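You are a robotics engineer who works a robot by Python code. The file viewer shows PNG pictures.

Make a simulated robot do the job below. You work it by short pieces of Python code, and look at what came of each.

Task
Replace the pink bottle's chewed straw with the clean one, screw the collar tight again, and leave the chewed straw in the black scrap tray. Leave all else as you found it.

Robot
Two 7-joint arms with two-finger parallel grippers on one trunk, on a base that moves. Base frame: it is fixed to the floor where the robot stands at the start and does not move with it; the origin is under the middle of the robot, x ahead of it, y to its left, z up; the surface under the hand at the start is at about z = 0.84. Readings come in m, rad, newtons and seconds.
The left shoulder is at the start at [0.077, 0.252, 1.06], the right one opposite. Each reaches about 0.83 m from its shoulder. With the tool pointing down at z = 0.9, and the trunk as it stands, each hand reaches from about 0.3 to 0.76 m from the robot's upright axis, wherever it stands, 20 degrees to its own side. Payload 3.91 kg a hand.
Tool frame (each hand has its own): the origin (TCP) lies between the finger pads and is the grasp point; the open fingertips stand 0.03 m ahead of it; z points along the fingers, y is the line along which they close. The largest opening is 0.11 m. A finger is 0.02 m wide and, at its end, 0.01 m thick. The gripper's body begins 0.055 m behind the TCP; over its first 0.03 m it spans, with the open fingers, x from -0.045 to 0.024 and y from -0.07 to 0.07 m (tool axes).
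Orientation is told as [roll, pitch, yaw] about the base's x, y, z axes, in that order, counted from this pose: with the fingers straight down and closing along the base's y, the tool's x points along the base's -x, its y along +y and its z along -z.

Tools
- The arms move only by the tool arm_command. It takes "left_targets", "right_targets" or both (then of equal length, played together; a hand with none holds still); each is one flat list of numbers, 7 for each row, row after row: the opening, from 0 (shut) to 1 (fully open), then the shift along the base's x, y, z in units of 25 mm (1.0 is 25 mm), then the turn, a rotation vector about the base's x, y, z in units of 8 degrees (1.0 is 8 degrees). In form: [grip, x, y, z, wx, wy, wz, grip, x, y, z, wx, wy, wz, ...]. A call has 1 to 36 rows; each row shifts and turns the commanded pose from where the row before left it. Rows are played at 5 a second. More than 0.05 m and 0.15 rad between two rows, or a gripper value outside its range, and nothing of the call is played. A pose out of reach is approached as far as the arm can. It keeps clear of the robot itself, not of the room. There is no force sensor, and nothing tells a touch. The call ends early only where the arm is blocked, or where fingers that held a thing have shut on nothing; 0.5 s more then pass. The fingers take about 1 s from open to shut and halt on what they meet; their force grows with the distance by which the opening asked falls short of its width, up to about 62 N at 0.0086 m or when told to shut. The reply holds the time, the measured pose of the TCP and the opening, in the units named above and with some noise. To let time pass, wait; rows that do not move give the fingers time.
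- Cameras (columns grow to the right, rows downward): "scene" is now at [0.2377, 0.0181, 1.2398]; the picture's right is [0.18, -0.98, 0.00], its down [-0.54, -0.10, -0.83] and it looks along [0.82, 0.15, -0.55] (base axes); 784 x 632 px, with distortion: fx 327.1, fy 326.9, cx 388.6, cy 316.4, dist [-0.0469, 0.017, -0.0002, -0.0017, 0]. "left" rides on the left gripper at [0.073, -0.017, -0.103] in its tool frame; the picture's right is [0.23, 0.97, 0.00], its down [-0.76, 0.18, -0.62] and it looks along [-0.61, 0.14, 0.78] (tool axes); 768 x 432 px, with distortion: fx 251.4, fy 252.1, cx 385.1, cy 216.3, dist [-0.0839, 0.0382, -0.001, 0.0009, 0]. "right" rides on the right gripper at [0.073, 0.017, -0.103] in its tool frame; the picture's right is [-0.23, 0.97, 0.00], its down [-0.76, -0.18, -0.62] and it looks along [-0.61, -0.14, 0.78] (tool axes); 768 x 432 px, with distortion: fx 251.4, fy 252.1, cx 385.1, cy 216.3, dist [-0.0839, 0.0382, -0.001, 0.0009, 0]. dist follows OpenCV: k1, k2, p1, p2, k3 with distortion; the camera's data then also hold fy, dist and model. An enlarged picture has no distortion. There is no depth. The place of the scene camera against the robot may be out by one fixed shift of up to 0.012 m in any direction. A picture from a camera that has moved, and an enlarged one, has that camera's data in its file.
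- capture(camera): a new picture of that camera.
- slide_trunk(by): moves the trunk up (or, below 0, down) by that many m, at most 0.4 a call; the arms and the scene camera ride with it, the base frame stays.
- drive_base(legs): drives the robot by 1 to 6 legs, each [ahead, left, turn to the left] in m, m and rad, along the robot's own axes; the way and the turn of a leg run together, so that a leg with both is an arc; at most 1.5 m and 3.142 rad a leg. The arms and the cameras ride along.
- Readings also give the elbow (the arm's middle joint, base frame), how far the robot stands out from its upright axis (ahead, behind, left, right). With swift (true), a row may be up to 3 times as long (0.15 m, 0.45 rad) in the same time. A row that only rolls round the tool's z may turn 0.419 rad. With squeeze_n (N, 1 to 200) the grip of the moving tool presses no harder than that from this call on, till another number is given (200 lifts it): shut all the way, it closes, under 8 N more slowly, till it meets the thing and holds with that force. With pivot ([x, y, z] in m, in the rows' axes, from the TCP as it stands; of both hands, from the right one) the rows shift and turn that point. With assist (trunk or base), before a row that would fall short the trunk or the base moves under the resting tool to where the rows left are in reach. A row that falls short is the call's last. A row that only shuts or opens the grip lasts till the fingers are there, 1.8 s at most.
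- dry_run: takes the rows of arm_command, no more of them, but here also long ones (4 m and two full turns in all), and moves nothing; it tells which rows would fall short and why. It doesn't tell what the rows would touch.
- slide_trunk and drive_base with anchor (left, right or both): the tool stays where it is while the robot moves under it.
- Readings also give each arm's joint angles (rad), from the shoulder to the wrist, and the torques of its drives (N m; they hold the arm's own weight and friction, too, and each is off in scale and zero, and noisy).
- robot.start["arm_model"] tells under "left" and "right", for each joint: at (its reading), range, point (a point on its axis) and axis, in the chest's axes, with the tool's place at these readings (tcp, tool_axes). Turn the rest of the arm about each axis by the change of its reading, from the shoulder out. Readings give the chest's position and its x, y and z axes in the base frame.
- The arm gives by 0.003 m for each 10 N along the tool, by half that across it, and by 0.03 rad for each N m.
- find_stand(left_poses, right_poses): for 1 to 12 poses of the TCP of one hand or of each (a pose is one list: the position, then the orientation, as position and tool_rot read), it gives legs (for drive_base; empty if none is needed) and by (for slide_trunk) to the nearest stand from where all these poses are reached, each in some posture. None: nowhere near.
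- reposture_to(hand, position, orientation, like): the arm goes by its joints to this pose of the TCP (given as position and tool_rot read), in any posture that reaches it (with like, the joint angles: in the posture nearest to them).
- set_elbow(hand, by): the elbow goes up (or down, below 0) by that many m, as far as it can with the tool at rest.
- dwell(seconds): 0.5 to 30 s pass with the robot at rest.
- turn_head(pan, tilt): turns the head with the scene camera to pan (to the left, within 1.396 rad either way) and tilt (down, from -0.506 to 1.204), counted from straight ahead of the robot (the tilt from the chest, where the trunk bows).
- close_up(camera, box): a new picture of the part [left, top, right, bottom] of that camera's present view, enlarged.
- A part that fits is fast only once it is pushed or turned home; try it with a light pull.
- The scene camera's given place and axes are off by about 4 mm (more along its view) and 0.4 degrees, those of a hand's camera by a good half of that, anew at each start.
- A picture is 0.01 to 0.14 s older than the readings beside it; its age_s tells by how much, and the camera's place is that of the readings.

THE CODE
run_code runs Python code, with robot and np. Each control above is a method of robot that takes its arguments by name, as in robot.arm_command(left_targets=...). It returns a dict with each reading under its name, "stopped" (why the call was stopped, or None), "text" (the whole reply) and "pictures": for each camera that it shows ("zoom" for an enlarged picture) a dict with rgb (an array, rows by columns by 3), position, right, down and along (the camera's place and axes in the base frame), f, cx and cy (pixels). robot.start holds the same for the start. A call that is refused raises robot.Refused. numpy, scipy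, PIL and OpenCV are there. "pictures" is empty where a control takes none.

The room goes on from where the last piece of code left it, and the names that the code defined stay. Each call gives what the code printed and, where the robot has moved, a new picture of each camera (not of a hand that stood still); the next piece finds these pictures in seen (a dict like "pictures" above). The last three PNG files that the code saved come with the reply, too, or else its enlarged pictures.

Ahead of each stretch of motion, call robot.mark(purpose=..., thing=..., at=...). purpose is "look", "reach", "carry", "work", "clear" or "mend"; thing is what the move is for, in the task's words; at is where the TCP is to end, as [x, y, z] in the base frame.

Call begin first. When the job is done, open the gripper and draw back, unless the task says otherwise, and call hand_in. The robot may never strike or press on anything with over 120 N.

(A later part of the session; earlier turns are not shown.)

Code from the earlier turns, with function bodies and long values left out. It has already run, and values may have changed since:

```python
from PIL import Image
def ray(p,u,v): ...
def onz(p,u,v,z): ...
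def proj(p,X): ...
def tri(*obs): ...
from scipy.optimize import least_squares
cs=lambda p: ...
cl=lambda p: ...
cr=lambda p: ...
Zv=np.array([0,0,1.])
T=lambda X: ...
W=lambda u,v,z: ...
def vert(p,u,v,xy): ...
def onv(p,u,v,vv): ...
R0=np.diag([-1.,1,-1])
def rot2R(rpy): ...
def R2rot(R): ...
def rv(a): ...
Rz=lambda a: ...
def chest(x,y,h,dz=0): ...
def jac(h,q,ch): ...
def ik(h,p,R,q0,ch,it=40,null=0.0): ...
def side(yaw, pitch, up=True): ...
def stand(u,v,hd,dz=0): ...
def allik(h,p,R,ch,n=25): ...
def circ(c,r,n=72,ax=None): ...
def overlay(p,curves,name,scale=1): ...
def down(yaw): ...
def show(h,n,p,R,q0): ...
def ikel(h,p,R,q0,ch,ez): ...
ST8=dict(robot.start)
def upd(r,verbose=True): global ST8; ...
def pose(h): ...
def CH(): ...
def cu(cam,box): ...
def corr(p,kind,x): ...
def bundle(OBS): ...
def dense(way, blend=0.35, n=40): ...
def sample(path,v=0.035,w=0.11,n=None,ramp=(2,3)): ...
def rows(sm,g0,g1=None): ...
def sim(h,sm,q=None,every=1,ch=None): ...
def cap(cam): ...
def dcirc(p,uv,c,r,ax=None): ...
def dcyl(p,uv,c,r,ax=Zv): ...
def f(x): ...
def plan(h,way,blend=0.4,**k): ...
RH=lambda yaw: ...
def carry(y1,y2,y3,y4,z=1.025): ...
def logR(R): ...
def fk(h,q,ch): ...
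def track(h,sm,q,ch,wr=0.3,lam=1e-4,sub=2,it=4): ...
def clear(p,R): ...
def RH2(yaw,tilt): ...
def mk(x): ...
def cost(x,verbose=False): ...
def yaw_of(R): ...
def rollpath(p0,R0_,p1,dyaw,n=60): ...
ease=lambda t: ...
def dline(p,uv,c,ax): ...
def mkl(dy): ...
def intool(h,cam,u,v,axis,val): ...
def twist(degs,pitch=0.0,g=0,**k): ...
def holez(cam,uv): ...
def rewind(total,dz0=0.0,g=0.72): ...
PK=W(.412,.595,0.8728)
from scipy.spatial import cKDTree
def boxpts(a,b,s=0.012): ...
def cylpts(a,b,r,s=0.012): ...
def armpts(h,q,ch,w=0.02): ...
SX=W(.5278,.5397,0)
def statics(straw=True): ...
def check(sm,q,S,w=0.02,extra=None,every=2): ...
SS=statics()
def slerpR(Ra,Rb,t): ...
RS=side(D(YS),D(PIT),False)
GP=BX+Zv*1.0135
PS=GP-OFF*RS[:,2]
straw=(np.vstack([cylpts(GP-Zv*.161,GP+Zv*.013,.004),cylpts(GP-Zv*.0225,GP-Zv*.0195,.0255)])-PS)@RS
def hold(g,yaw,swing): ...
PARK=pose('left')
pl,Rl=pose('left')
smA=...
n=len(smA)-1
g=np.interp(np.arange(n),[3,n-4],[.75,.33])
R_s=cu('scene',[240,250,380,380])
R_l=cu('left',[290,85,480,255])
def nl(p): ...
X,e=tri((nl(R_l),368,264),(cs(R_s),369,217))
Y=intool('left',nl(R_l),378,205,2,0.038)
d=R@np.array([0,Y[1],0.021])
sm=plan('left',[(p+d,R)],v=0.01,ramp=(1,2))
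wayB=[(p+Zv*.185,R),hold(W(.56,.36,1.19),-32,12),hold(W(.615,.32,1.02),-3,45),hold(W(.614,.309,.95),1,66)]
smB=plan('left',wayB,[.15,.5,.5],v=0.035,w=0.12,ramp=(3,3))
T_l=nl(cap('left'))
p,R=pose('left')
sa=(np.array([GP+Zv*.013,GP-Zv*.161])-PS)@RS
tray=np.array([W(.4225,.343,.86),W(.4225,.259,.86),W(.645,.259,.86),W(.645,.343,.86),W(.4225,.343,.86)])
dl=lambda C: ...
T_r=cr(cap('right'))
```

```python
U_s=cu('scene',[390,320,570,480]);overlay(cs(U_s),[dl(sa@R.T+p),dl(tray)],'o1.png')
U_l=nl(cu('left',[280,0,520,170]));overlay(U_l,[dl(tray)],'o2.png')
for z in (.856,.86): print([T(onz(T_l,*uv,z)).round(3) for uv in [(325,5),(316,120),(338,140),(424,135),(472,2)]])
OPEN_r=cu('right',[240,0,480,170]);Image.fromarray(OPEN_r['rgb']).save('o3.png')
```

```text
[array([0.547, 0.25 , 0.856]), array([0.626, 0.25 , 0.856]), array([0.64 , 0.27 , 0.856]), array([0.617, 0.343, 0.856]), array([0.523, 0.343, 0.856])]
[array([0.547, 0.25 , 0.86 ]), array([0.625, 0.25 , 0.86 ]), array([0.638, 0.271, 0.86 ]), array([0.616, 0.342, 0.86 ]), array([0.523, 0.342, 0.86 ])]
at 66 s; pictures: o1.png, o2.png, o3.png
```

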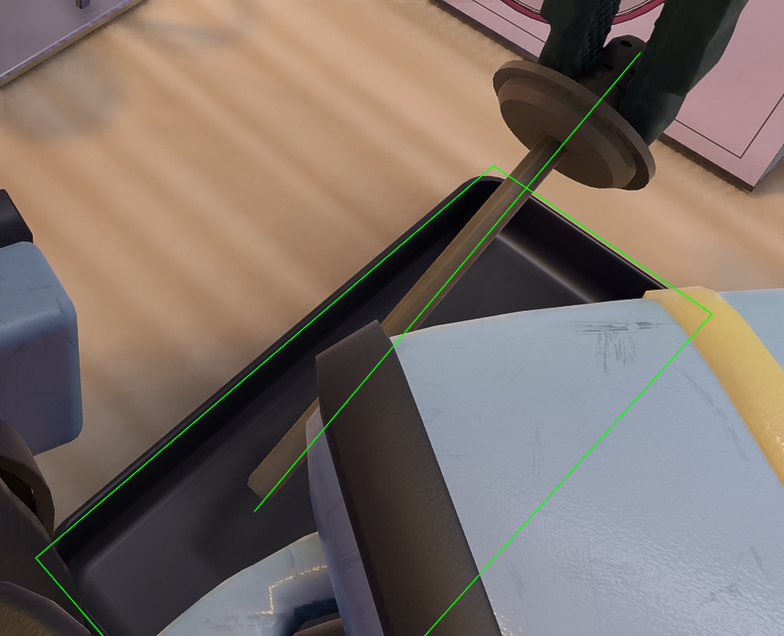

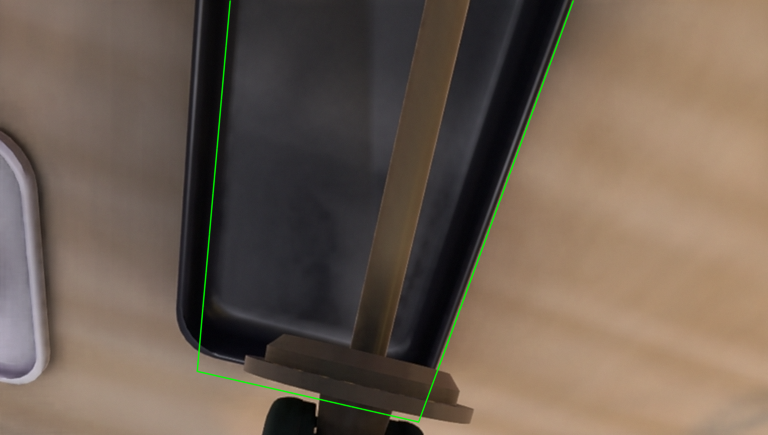

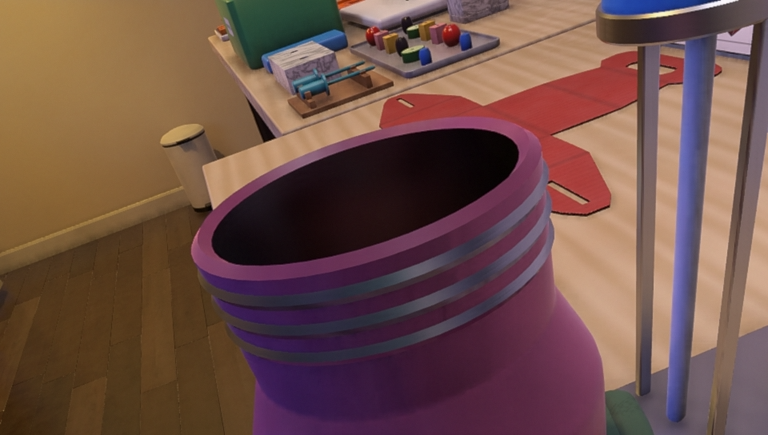

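```python
LAY=hold(W(.603,.2995,.8735),1,80)
smC=plan('left',[hold(W(.605,.301,.905),1,77),LAY],.5,v=0.02,w=0.08,ramp=(2,4))
SS=statics();q=np.array(ST8['left_joint angles'])
check(smC,q,SS,extra=straw,every=2)
q2,e=ikel('left',*LAY,q,CH(),1.09);check([LAY,LAY],q2,SS,extra=straw)
print(robot.dry_run(left_targets=rows(smC,0))['text'])
```

```text
0 [0.614 0.307 0.967] [ 2.48  0.13 -1.76  1.38  1.89 -1.47  0.78] elz 1.17 0.0 [(0.039, 'cam', 'Rfore'), (0.044, 'held', 'Rbody'), (0.057, 'body', 'Rfore')]
2 [0.611 0.305 0.949] [ 2.44  0.1  -1.77  1.33  1.92 -1.51  0.75] elz 1.15 0.0 [(0.034, 'cam', 'Rfore'), (0.047, 'held', 'Rbody'), (0.054, 'fore', 'Rcam')]
4 [0.607 0.301 0.914] [ 2.37  0.05 -1.8   1.23  1.96 -1.56  0.71] elz 1.13 0.0 [(0.031, 'fore', 'Rcam'), (0.032, 'cam', 'Rfore'), (0.059, 'upper', 'Rcam')]
6 [0.606 0.3   0.894] [ 2.33  0.03 -1.82  1.2   1.96 -1.57  0.7 ] elz 1.12 0.0 [(0.022, 'fore', 'Rcam'), (0.034, 'cam', 'Rfore'), (0.049, 'upper', 'Rcam')]
7 [0.606 0.3   0.89 ] [ 2.33  0.02 -1.82  1.19  1.96 -1.57  0.69] elz 1.12 0.0 [(0.02, 'fore', 'Rcam'), (0.035, 'cam', 'Rfore'), (0.046, 'upper', 'Rcam')]
0 [0.606 0.3   0.89 ] [ 2.24  0.04 -1.67  1.19  1.83 -1.66  0.73] elz 1.09 0.0 [(0.011, 'fore', 'Rcam'), (0.035, 'cam', 'Rfore'), (0.036, 'upper', 'Rcam')]
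1 [0.606 0.3   0.89 ] [ 2.24  0.04 -1.67  1.19  1.83 -1.66  0.73] elz 1.09 0.0 [(0.011, 'fore', 'Rcam'), (0.035, 'cam', 'Rfore'), (0.036, 'upper', 'Rcam')]
every row is in reach
at 66 s; pictures: scene
```

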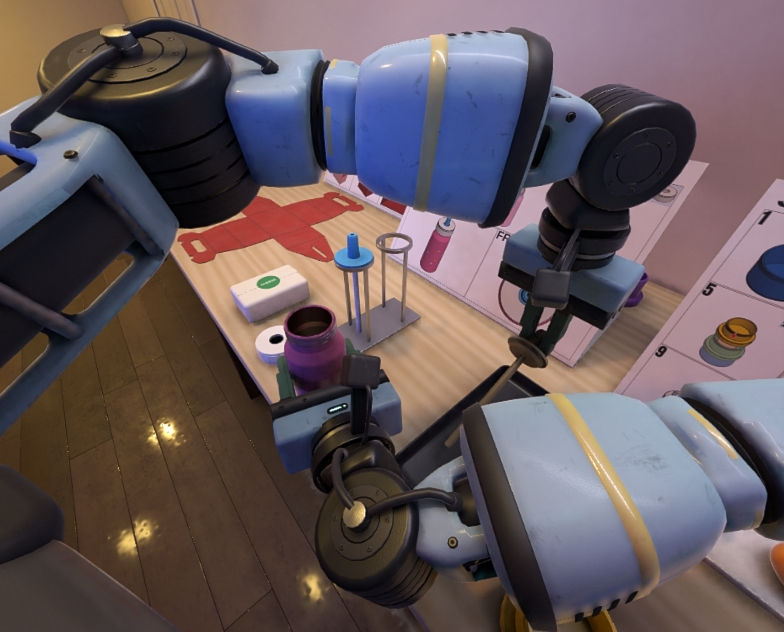

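```python
r=upd(robot.arm_command(left_targets=rows(smC,0)))
print('err',pose('left')[0]-smC[-1][0],logR(pose('left')[1]@smC[-1][1].T))
V_s=cu('scene',[390,340,570,500])
```

```text
t 67.8 stopped: None
  >> left joints allow a turn about the tool's z of: [3.665, -2.443]
  left T [0.605  0.3007 0.8899] rot [0.003 0.192 0.27 ] w 0.015 elbow [0.387 0.474 1.113]
     q [ 2.332  0.024 -1.822  1.199  1.967 -1.564  0.7  ] tq [18.88  1.4   6.62 -2.17  0.19 -0.22  0.04]
  right T [0.4103 0.4501 0.9278] rot [ 0.019  1.407 -1.617] w 0.0649 elbow [0.569 0.083 1.068]
     q [ 2.203 -0.08  -1.93   2.011 -0.042 -1.243 -1.25 ] tq [13.46  0.51  5.79  0.69 -0.07  0.26  0.04]
  base [0.0961, 0.1141, 0.686] chest [0.1402, 0.1543, 1.0683] head [0.419, 0.719]
err [-0.0015  0.0008 -0.0003] [0.0028 0.0008 0.004 ]
at 68 s; pictures: scene, left, 141_zoom.png
```

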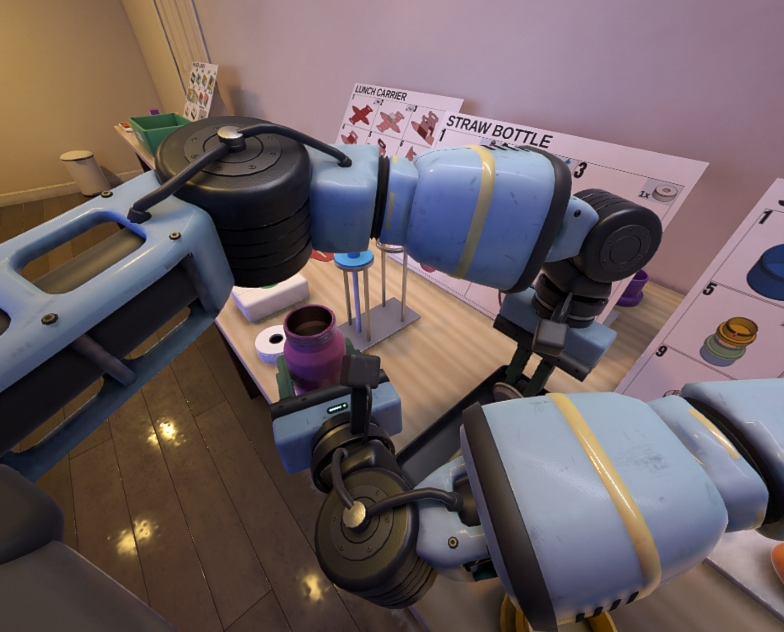

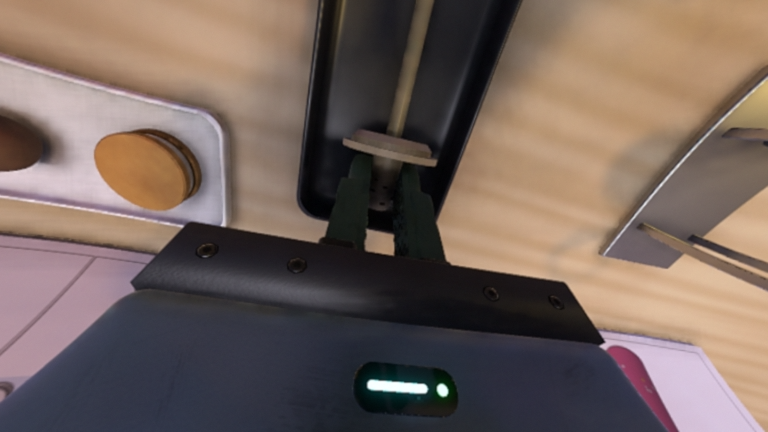

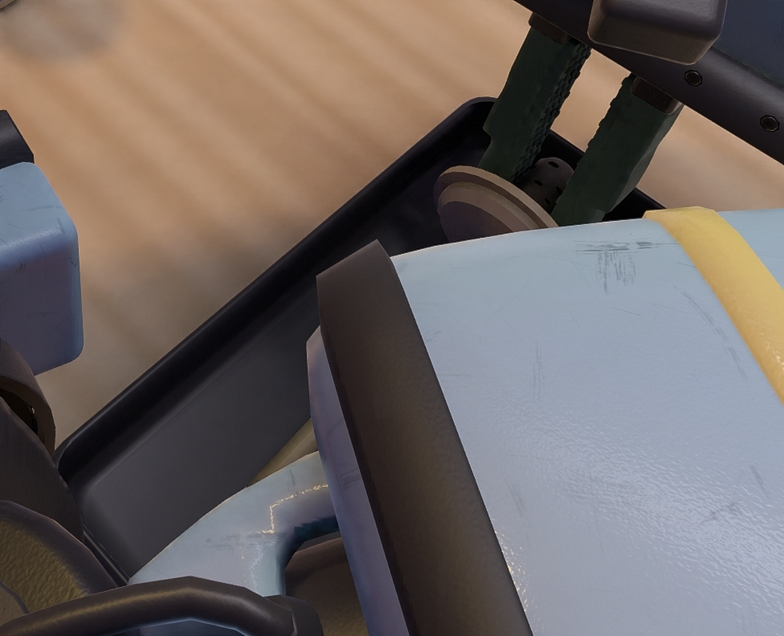

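```python
p,R=pose('left');YC=1.1;RC=Rz(YC)@R0;PCS=SX+Zv*1.027
smD=plan('left',[(p-0.13*R[:,2],R),(W(.59,.40,1.09),slerpR(R,RC,.5)),(SX+Zv*1.095,RC),(PCS,RC)],[.4,.5,.35],v=0.036,w=0.13,ramp=(3,4))
check(smD,ST8['left_joint angles'],SS,w=0.04,every=3)
print(robot.dry_run(left_targets=rows(smD,0.3))['text'])
robot.mark(purpose='clear',thing='chewed straw',at=list(map(float,p-0.1*R[:,2])))
r=upd(robot.arm_command(left_targets=[0.3,0,0,0,0,0,0]),False)
W_l=cu('left',[260,0,560,260])
```

```text
0 [0.605 0.301 0.89 ] [ 2.33  0.02 -1.82  1.2   1.97 -1.56  0.7 ] elz 1.11 0.0 [(0.019, 'fore', 'Rcam'), (0.034, 'cam', 'Rfore'), (0.046, 'upper', 'Rcam')]
3 [0.615 0.301 0.939] [ 2.4  -0.   -1.78  1.11  2.01 -1.66  0.66] elz 1.14 0.0 [(0.039, 'fore', 'Rcam'), (0.044, 'cam', 'Rfore'), (0.053, 'upper', 'Rcam')]
6 [0.62  0.325 1.033] [ 2.53  0.   -1.73  0.98  2.08 -1.8   0.66] elz 1.18 0.0 [(0.084, 'upper', 'Rcam'), (0.091, 'fore', 'Rcam'), (0.096, 'body', 'Rfore')]
9 [0.587 0.406 1.082] [ 2.64  0.25 -1.75  1.16  2.1  -1.8   0.92] elz 1.21 0.0 [(0.098, 'fing', 'stand'), (0.135, 'body', 'stand'), (0.138, 'fing', 'bottle')]
12 [0.547 0.498 1.093] [ 2.7   0.5  -1.8   1.32  2.06 -1.77  1.1 ] elz 1.22 0.0 [(0.042, 'fing', 'stand'), (0.116, 'fing', 'bottle'), (0.126, 'body', 'stand')]
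15 [0.528 0.54  1.047] [ 2.67  0.64 -1.85  1.46  1.99 -1.67  1.19] elz 1.2 0.0 [(0.016, 'fing', 'stand'), (0.08, 'body', 'stand'), (0.102, 'fing', 'bottle')]
17 [0.528 0.54  1.027] [ 2.65  0.65 -1.87  1.5   1.97 -1.63  1.2 ] elz 1.19 0.0 [(0.009, 'fing', 'stand'), (0.06, 'body', 'stand'), (0.099, 'fing', 'bottle')]
every row is in reach
at 68 s; pictures: scene, left, 145_zoom.png
```

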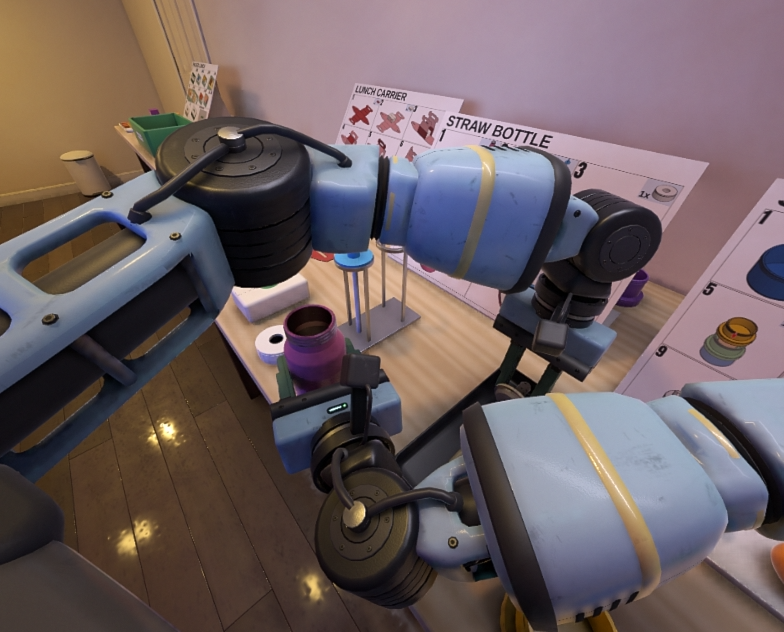

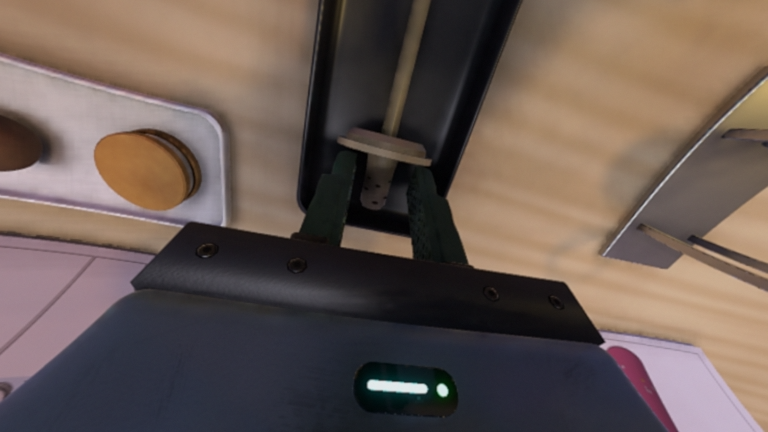

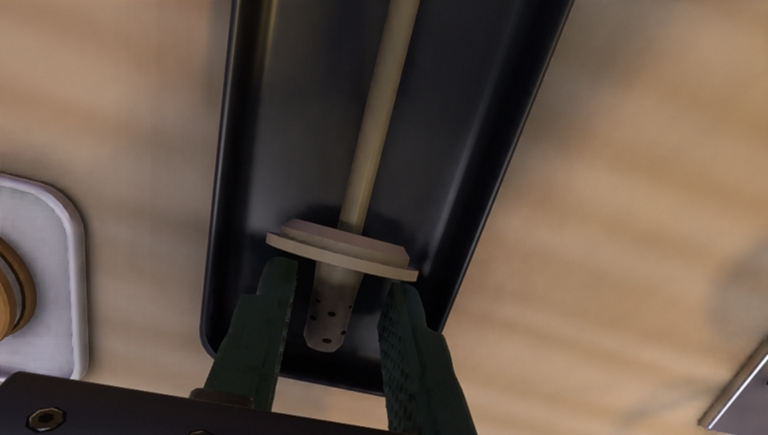

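```python
robot.mark(purpose='reach',thing='clean straw',at=list(map(float,PCS)))
n=len(smD)-1
r=upd(robot.arm_command(left_targets=rows(smD,np.interp(np.arange(n),[4,10],[.3,.37]))))
print('err',pose('left')[0]-smD[-1][0],logR(pose('left')[1]@smD[-1][1].T))
X_l=nl(cu('left',[310,110,460,240]));X_s=cs(cu('scene',[295,190,415,300]))
```

```text
t 72.2 stopped: None
  >> left joints allow a turn about the tool's z of: [4.189, -1.92]
  left T [0.5285 0.5391 1.0274] rot [-0.003  0.     1.098] w 0.0396 elbow [0.233 0.619 1.186]
     q [ 2.637  0.654 -1.861  1.497  1.962 -1.627  1.208] tq [17.54 -1.25  7.38 -2.64  0.    0.07  0.04]
  right T [0.4103 0.4498 0.9278] rot [ 0.019  1.406 -1.617] w 0.0649 elbow [0.572 0.085 1.068]
     q [ 2.199 -0.08  -1.934  2.009 -0.045 -1.243 -1.248] tq [13.19  0.29  5.59  0.48 -0.19  0.11  0.04]
  base [0.096, 0.1141, 0.686] chest [0.1408, 0.1541, 1.0708] head [0.419, 0.719]
err [ 0.0008 -0.0004  0.0004] [-0.0014 -0.0027 -0.002 ]
at 72 s; pictures: scene, left, 148_zoom.png, 149_zoom.png
```

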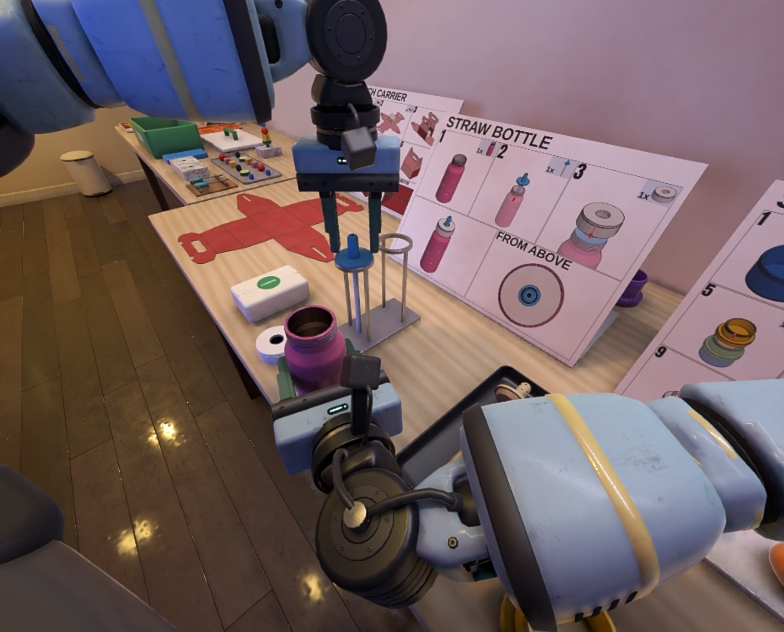

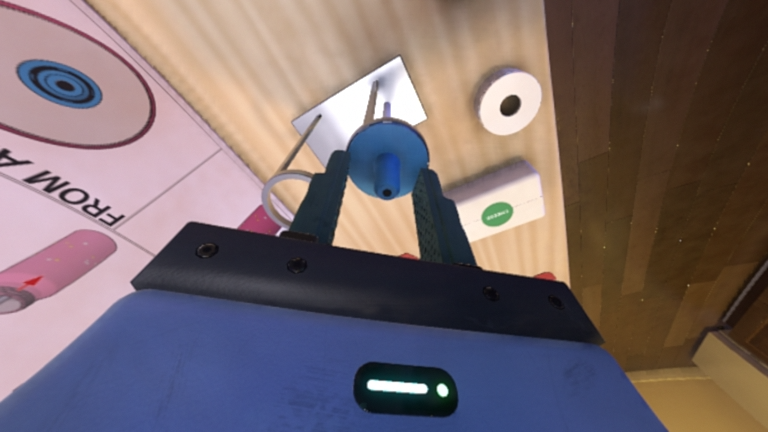

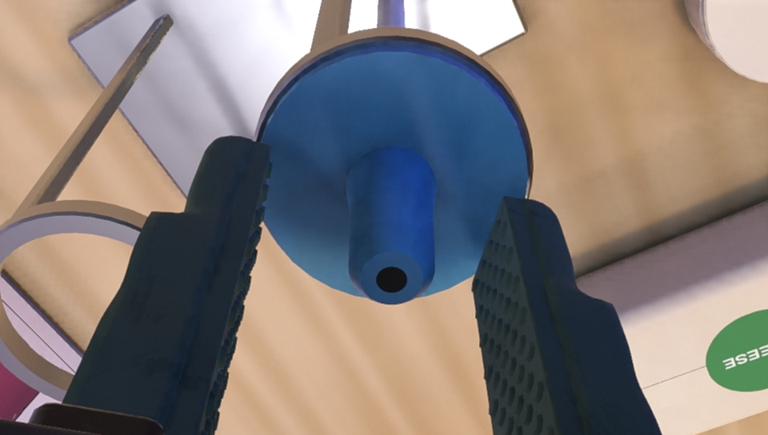

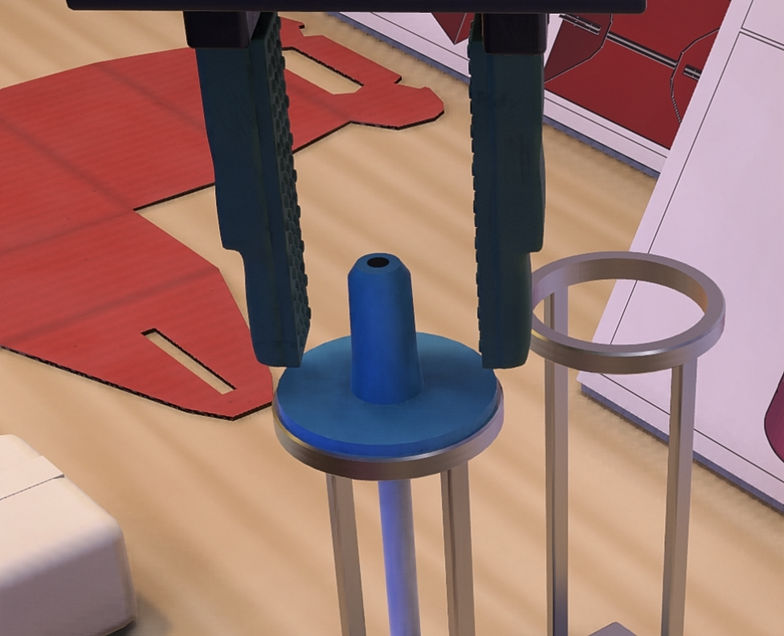

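```python
p,R=pose('left')
s=least_squares(lambda x:dcirc(X_l,[(390,52),(300,88),(480,84),(526,160),(262,150),(275,245),(330,290),(450,288)],x,.0255),SX+Zv*.99,x_scale=.01);dt=R.T@(s.x-p);print('disc',T(s.x),dt,s.fun.round(1))
X,e=tri((X_l,391.5,279.5),(X_s,378,262));print('tip',T(X),R.T@(X-p),e)
BX=W(.4142,.4600,0)
ZL=1.19;RI=Rz(0.9)@R0
smE=plan('left',[(np.r_[p[:2],ZL+.004],R),(BX+Zv*(ZL+.004),RI),(BX+Zv*1.06,RI)],[.14,.16],v=0.03,w=0.1,ramp=(4,3))
sim('left',smE,every=1)
print(robot.dry_run(left_targets=rows(smE,0))['text'])
```

```text
disc [0.5262 0.5381 0.9892] [0.0022 0.0011 0.0382] [ 2.1 -0.8 -0.4 -0.1 -2.3  1.8  1.3 -1.5]
tip [0.5254 0.5366 1.0226] [0.0039 0.0007 0.0048] [0.0003, 0.0003]
0 [0.528 0.539 1.027] [ 0. -0. -1.] 0.0 [ 2.64  0.66 -1.86  1.5   1.96 -1.63  1.21] el [0.232 0.62  1.188]
1 [0.528 0.539 1.033] [ 0. -0. -1.] 0.0001 [ 2.65  0.65 -1.86  1.49  1.97 -1.64  1.2 ] el [0.232 0.619 1.19 ]
2 [0.528 0.539 1.045] [ 0. -0. -1.] 0.0 [ 2.66  0.65 -1.85  1.47  1.98 -1.66  1.19] el [0.232 0.617 1.195]
3 [0.528 0.539 1.062] [ 0. -0. -1.] 0.0 [ 2.68  0.63 -1.84  1.44  1.99 -1.69  1.18] el [0.233 0.613 1.202]
4 [0.528 0.539 1.086] [ 0. -0. -1.] 0.0 [ 2.71  0.61 -1.83  1.39  2.01 -1.74  1.16] el [0.234 0.607 1.211]
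5 [0.528 0.539 1.115] [ 0. -0. -1.] 0.0 [ 2.75  0.58 -1.81  1.32  2.04 -1.8   1.14] el [0.236 0.598 1.223]
6 [0.528 0.539 1.144] [ 0. -0. -1.] 0.0 [ 2.78  0.55 -1.8   1.24  2.05 -1.85  1.11] el [0.24  0.588 1.234]
7 [0.528 0.539 1.173] [ 0. -0. -1.] 0.0 [ 2.81  0.5  -1.79  1.14  2.06 -1.92  1.07] el [0.245 0.575 1.246]
8 [0.515 0.53  1.194] [ 0. -0. -1.] 0.0 [ 2.85  0.51 -1.77  1.15  2.09 -1.95  1.07] el [0.237 0.573 1.255]
9 [0.491 0.513 1.194] [ 0. -0. -1.] 0.0 [ 2.88  0.57 -1.75  1.3   2.12 -1.95  1.13] el [0.218 0.584 1.256]
10 [0.467 0.496 1.194] [ 0. -0. -1.] 0.0 [ 2.9   0.62 -1.73  1.43  2.16 -1.94  1.18] el [0.202 0.592 1.257]
11 [0.443 0.48  1.194] [ 0. -0. -1.] 0.0 [ 2.93  0.66 -1.71  1.54  2.21 -1.93  1.22] el [0.187 0.598 1.258]
12 [0.42  0.464 1.19 ] [ 0. -0. -1.] 0.0 [ 2.95  0.7  -1.69  1.65  2.25 -1.92  1.26] el [0.173 0.604 1.258]
13 [0.414 0.46  1.162] [ 0.  0. -1.] 0.0 [ 2.93  0.74 -1.7   1.75  2.23 -1.86  1.29] el [0.168 0.613 1.247]
14 [0.414 0.46  1.133] [ 0.  0. -1.] 0.0 [ 2.89  0.77 -1.71  1.83  2.2  -1.8   1.31] el [0.166 0.622 1.236]
15 [0.414 0.46  1.104] [ 0.  0. -1.] 0.0 [ 2.86  0.8  -1.74  1.9   2.16 -1.74  1.33] el [0.165 0.629 1.225]
16 [0.414 0.46  1.082] [ 0.  0. -1.] 0.0 [ 2.83  0.81 -1.75  1.95  2.13 -1.7   1.34] el [0.165 0.634 1.216]
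17 [0.414 0.46  1.067] [ 0.  0. -1.] 0.0 [ 2.81  0.82 -1.77  1.98  2.11 -1.67  1.35] el [0.165 0.637 1.211]
18 [0.414 0.46  1.06 ] [ 0.  0. -1.] 0.0001 [ 2.8   0.83 -1.77  2.    2.1  -1.66  1.36] el [0.166 0.638 1.208]
every row is in reach
at 72 s; pictures: scene
```

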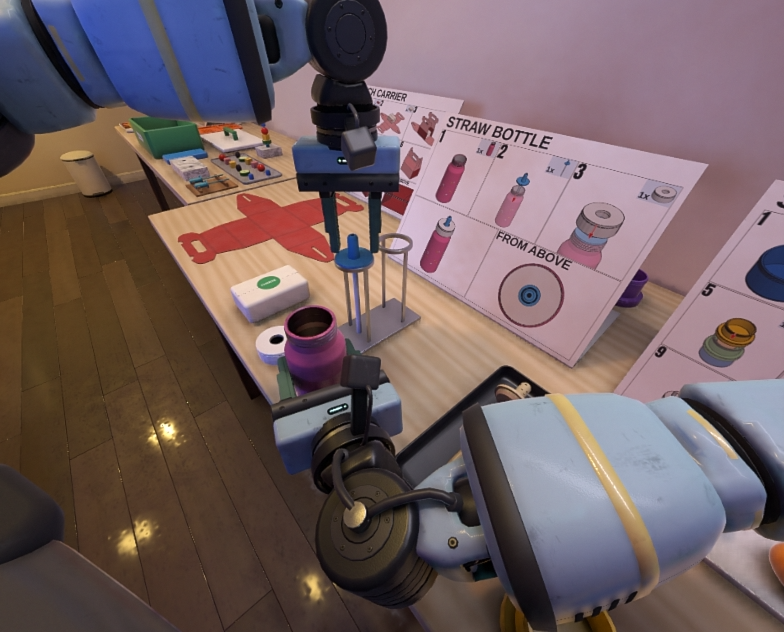

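```python
d=R@np.array([.0022,.001,.002])
r=upd(robot.arm_command(left_targets=[0.25,*map(float,d/0.025),0,0,0, 0,0,0,0,0,0,0],squeeze_n=25))
assert r['stopped'] is None and 0.011<r['left_gripper_width']<0.018
p,R=pose('left')
smE=plan('left',[(np.r_[p[:2],1.194],R),(BX+Zv*1.194,RI),(BX+Zv*1.047,RI)],[.13,.15],v=0.028,w=0.1,ramp=(4,4))
robot.mark(purpose='carry',thing='clean straw',at=list(map(float,BX+Zv*1.03)))
r=upd(robot.arm_command(left_targets=rows(smE,0)))
print('err',pose('left')[0]-smE[-1][0],logR(pose('left')[1]@smE[-1][1].T))
Y_l=nl(cu('left',[310,90,460,230]));Y_s=cs(cu('scene',[245,255,385,395]));Y_r=cr(cu('right',[220,0,500,180]))
```

```text
t 73.9 stopped: None
  >> left joints allow a turn about the tool's z of: [4.189, -1.92]
  left T [0.5274 0.5386 1.025 ] rot [-0.003 -0.002  1.098] w 0.0149 elbow [0.228 0.62  1.189]
     q [ 2.635  0.663 -1.859  1.513  1.958 -1.623  1.216] tq [18.16 -1.16  7.6  -2.57 -0.01  0.14  0.13]
  right T [0.4103 0.4498 0.9278] rot [ 0.018  1.407 -1.617] w 0.0649 elbow [0.572 0.085 1.068]
     q [ 2.199 -0.08  -1.934  2.009 -0.044 -1.243 -1.248] tq [13.36  0.2   5.33  0.54 -0.12  0.17  0.08]
  base [0.096, 0.1141, 0.686] chest [0.1408, 0.1541, 1.0708] head [0.419, 0.719]
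t 78.2 stopped: None
  >> left joints allow a turn about the tool's z of: [4.538, -1.571]
  left T [0.4145 0.4595 1.0459] rot [0.002 0.007 0.904] w 0.0149 elbow [0.17  0.643 1.192]
     q [ 2.717  0.838 -1.709  2.016  2.054 -1.677  1.391] tq [13.33 -1.82  6.87 -3.21  0.    0.06  0.05]
  right T [0.4102 0.4498 0.9278] rot [ 0.018  1.407 -1.619] w 0.0649 elbow [0.572 0.085 1.068]
     q [ 2.199 -0.08  -1.934  2.009 -0.044 -1.243 -1.248] tq [13.94  0.48  5.58  0.61  0.01  0.1   0.  ]
  base [0.096, 0.1141, 0.686] chest [0.1408, 0.154, 1.071] head [0.419, 0.719]
err [ 0.0004 -0.0004 -0.0011] [-0.0043  0.0059  0.004 ]
at 78 s; pictures: scene, left, 155_zoom.png, 156_zoom.png, 157_zoom.png
```

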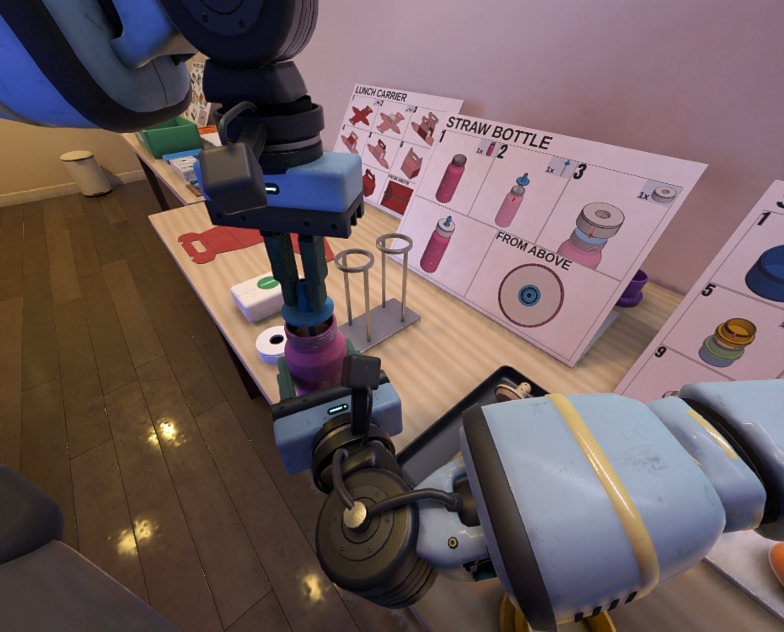

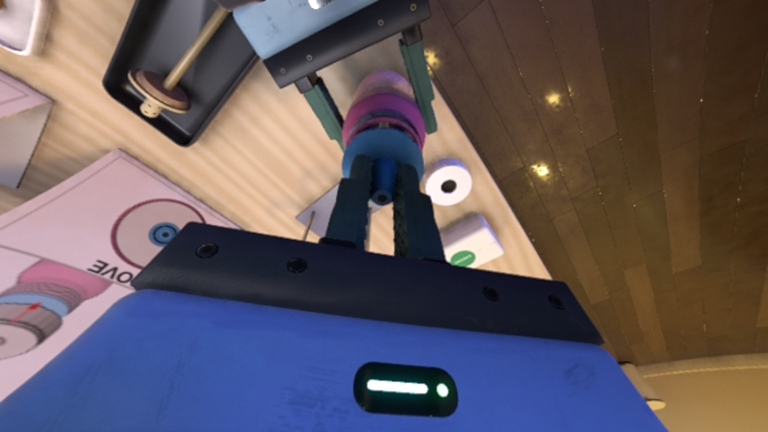

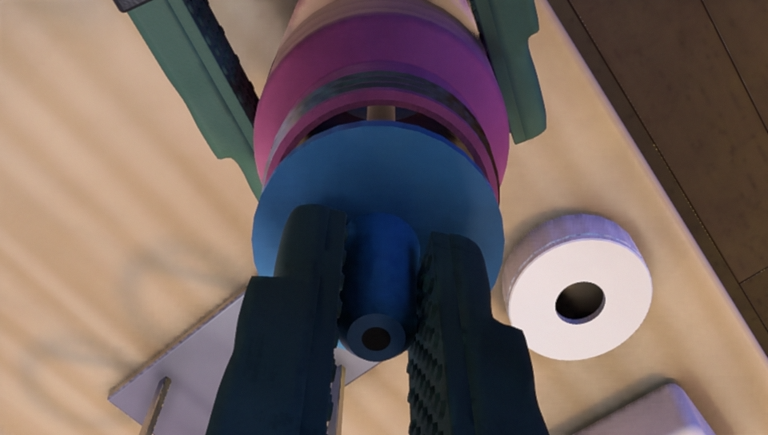

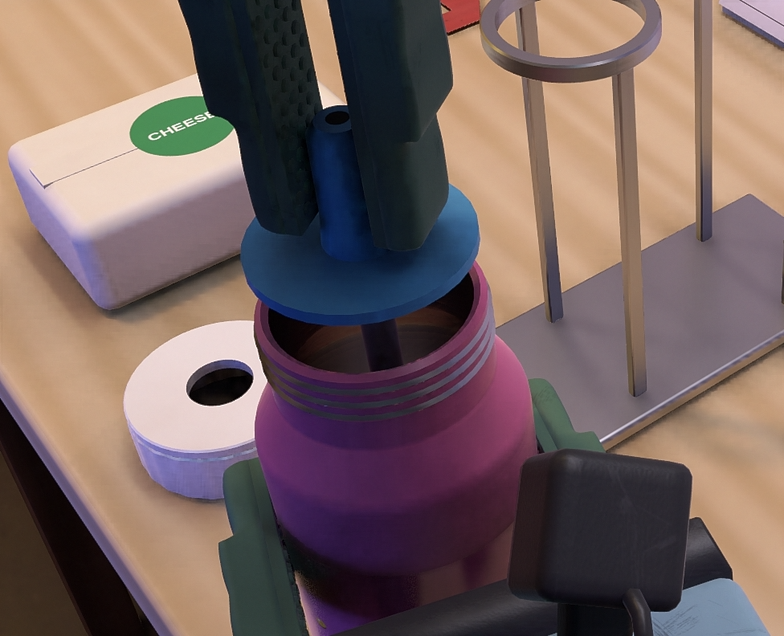

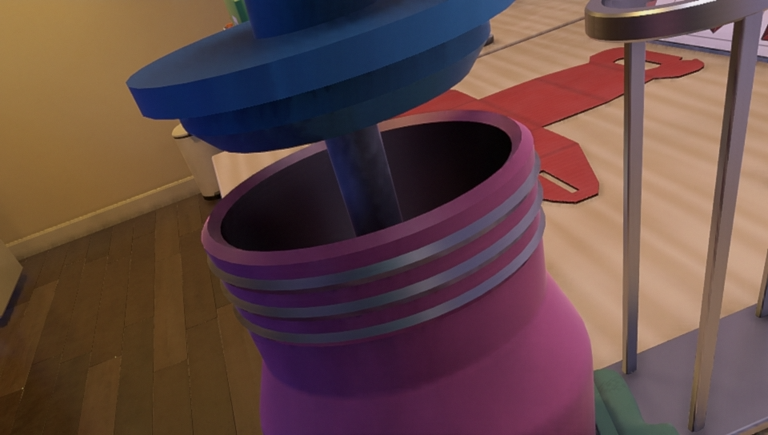

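```python
def fitc(sets,x0):
    s=least_squares(lambda x:np.concatenate([dcirc(c,uv,x[:3],x[3])*np.linalg.norm(x[:3]-c['position'])/c['f']*1000 for c,uv in sets]),x0,x_scale=.01);print(T(s.x[:3]),round(s.x[3],4),s.fun.round(1));return s.x
rim=fitc([(Y_r,[(222,233),(240,249),(300,249),(400,223),(480,180),(512,143),(470,122),(400,128),(280,173)]),(Y_s,[(268,315),(300,358),(360,372),(430,355),(473,300)])],[*(BX+Zv*.991),.022])
dsc=fitc([(Y_r,[(128,81),(170,88),(300,58),(400,22),(200,42)]),(Y_s,[(241,255),(280,303),(345,315),(430,292),(479,235),(465,196)])],[*(BX+Zv*1.01),.0255])
print(dsc-rim)
p,R=pose('left')
s=least_squares(lambda x:dcirc(Y_l,[(380,124),(290,163),(470,165),(503,240),(252,235)],x,.0255),BX+Zv*1.01,x_scale=.01);print(T(s.x),R.T@(s.x-p))
print(T(tri((Y_l,376,338),(Y_s,337,118))[0]))
```

```text
[0.4134 0.4605 0.992 ] 0.0226 [ 1.6  1.5  0.5 -0.1 -0.5 -0.1 -0.4 -0.2 -0.2 -0.6 -2.3 -1.4 -0.1  1. ]
[0.4147 0.4609 1.0113] 0.026 [ 2.1  0.6  0.7  0.3  0.  -1.3 -1.4 -0.9 -0.5  0.3  0.1]
[0.0011 0.0007 0.0193 0.0034]
[0.4145 0.4587 1.0081] [ 0.0002 -0.0008  0.0378]
[0.4123 0.4549 1.047 ]
at 78 s; pictures: none, as the robot has not moved
```

```python
sm=plan('left',[(p+W(-.0007,-.0002,-.018),Rz(yaw_of(R))@R0)],v=0.007,ramp=(1,2))
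r=upd(robot.arm_command(left_targets=rows(sm,0)))
Z_r=cu('right',[240,0,480,170]);Z_s=cu('scene',[255,275,375,395])
```

```text
t 79.4 stopped: None
  >> left joints allow a turn about the tool's z of: [4.538, -1.571]
  left T [0.4134 0.4579 1.0308] rot [ 0.001 -0.002  0.903] w 0.0149 elbow [0.172 0.651 1.186]
     q [ 2.691  0.85  -1.717  2.051  2.018 -1.648  1.408] tq [11.5  -2.09  6.06 -2.36 -0.05  0.21  0.09]
  right T [0.4102 0.4497 0.9278] rot [ 0.018  1.408 -1.617] w 0.0649 elbow [0.572 0.085 1.068]
     q [ 2.197 -0.08  -1.934  2.009 -0.045 -1.241 -1.248] tq [13.52  0.77  6.11  0.85 -0.17  0.29  0.  ]
  base [0.096, 0.1141, 0.686] chest [0.1407, 0.1539, 1.071] head [0.419, 0.719]
at 79 s; pictures: scene, left, 160_zoom.png, 161_zoom.png
```

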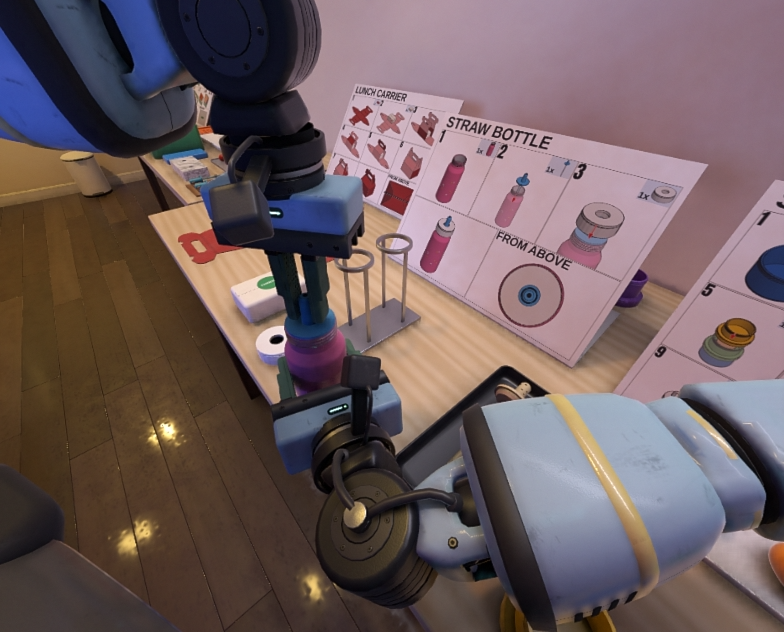

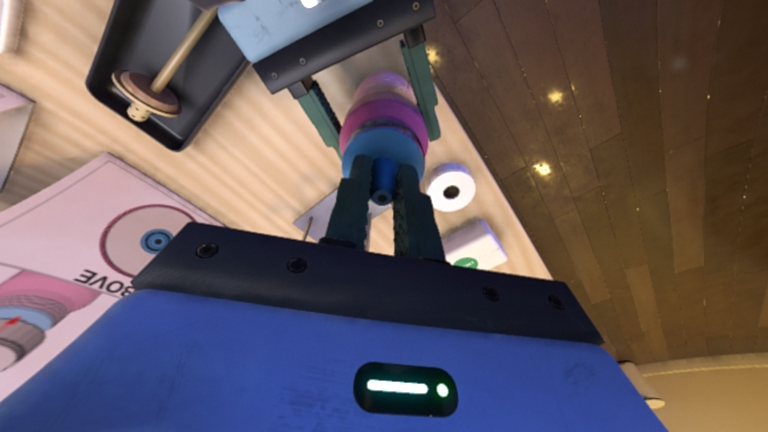

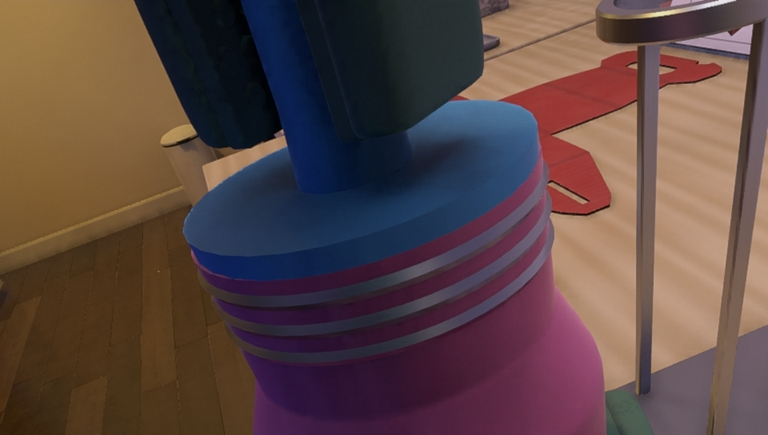

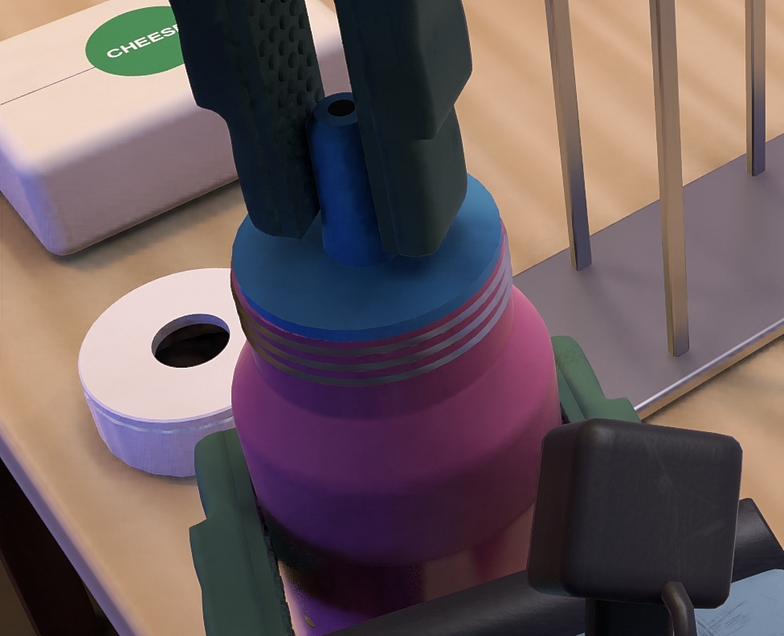

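```python
p,R=pose('left');cL=nl(cu('left',[400,150,500,225]))
PP=np.r_[PARK[0][:2],0.8732];RP=Rz(-0.05)@R0
SS=statics(False);SS['spout']=cKDTree(cylpts(BX+Zv*.99,BX+Zv*1.027,.008))
smF=plan('left',[(p+Zv*.055,R),(np.r_[PP[:2],1.08],slerpR(R,RP,.7)),(PP+Zv*.08,RP),(PP,RP)],[.3,.4,.3],v=0.034,w=0.14,ramp=(2,5))
check(smF,ST8['left_joint angles'],SS,w=0.085,every=3)
robot.mark(purpose='clear',thing='clean straw',at=list(map(float,p+Zv*.05)))
r=upd(robot.arm_command(left_targets=[0.35,0,0,0,0,0,0]),False)
p,R=pose('left');print(T(p))
smF=plan('left',[(p+Zv*.057,R),(np.r_[PP[:2],1.08],slerpR(R,RP,.7)),(PP+Zv*.08,RP),(PP+Zv*.001,RP)],[.3,.4,.3],v=0.034,w=0.14,ramp=(2,5))
robot.mark(purpose='reach',thing='collar',at=list(map(float,PP)))
n=len(smF)-1
r=upd(robot.arm_command(left_targets=rows(smF,np.interp(np.arange(n),[1,9],[.35,.77]))))
print('err',pose('left')[0]-smF[-1][0],logR(pose('left')[1]@smF[-1][1].T))
A2_l=cu('left',[290,85,480,255]);A2_r=cu('right',[240,0,480,170])
```

```text
0 [0.413 0.458 1.031] [ 2.69  0.85 -1.72  2.05  2.02 -1.65  1.41] elz 1.18 0.0 [(0.019, 'fing', 'bottle'), (0.035, 'fing', 'spout'), (0.042, 'fing', 'Rcam')]
3 [0.413 0.475 1.083] [ 2.75  0.85 -1.66  1.94  2.09 -1.77  1.26] elz 1.2 0.0 [(0.034, 'fing', 'spout'), (0.054, 'fing', 'Rcam'), (0.062, 'fing', 'bottle')]
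6 [0.412 0.554 1.081] [ 2.69  0.96 -1.64  1.82  1.98 -1.86  0.65] elz 1.17 0.0 [(0.037, 'fing', 'spout'), (0.061, 'fing', 'bottle'), (0.095, 'fing', 'stand')]
9 [0.412 0.594 1.016] [ 2.56  1.06 -1.67  1.84  1.85 -1.77  0.21] elz 1.14 0.0 [(0.05, 'fing', 'bottle'), (0.069, 'body', 'spout'), (0.069, 'fing', 'spout')]
12 [0.412 0.594 0.926] [ 2.41  1.1  -1.74  1.93  1.71 -1.6   0.08] elz 1.1 0.0 [(0.033, 'body', 'bottle'), (0.034, 'fing', 'cheese'), (0.044, 'fing', 'bottle')]
15 [0.412 0.594 0.878] [ 2.33  1.11 -1.79  1.95  1.64 -1.5   0.09] elz 1.09 0.0 [(0.027, 'body', 'bottle'), (0.03, 'fing', 'cheese'), (0.036, 'body', 'Rfing')]
16 [0.412 0.594 0.873] [ 2.32  1.11 -1.79  1.95  1.63 -1.49  0.09] elz 1.09 0.0 [(0.027, 'body', 'bottle'), (0.03, 'fing', 'cheese'), (0.037, 'body', 'Rfing')]
[0.4119 0.4592 1.0285]
t 83.5 stopped: None
  >> left joints allow a turn about the tool's z of: [2.967, -2.793]
  left T [0.4126 0.5932 0.8748] rot [ 0.003 -0.001 -0.048] w 0.0849 elbow [0.119 0.682 1.088]
     q [ 2.334  1.107 -1.799  1.95   1.632 -1.489  0.096] tq [13.78 -0.77  8.   -0.37  0.    0.09  0.08]
  right T [0.4102 0.4498 0.9278] rot [ 0.018  1.407 -1.617] w 0.0649 elbow [0.572 0.085 1.068]
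     q [ 2.199 -0.08  -1.934  2.009 -0.044 -1.243 -1.248] tq [13.5   0.73  5.28  0.63 -0.17  0.13  0.09]
  base [0.096, 0.1141, 0.686] chest [0.1408, 0.1541, 1.0707] head [0.419, 0.719]
err [ 0.0008 -0.0002  0.0006] [ 0.0029 -0.0011  0.002 ]
at 84 s; pictures: scene, left, 163_zoom.png, 166_zoom.png, 167_zoom.png
```

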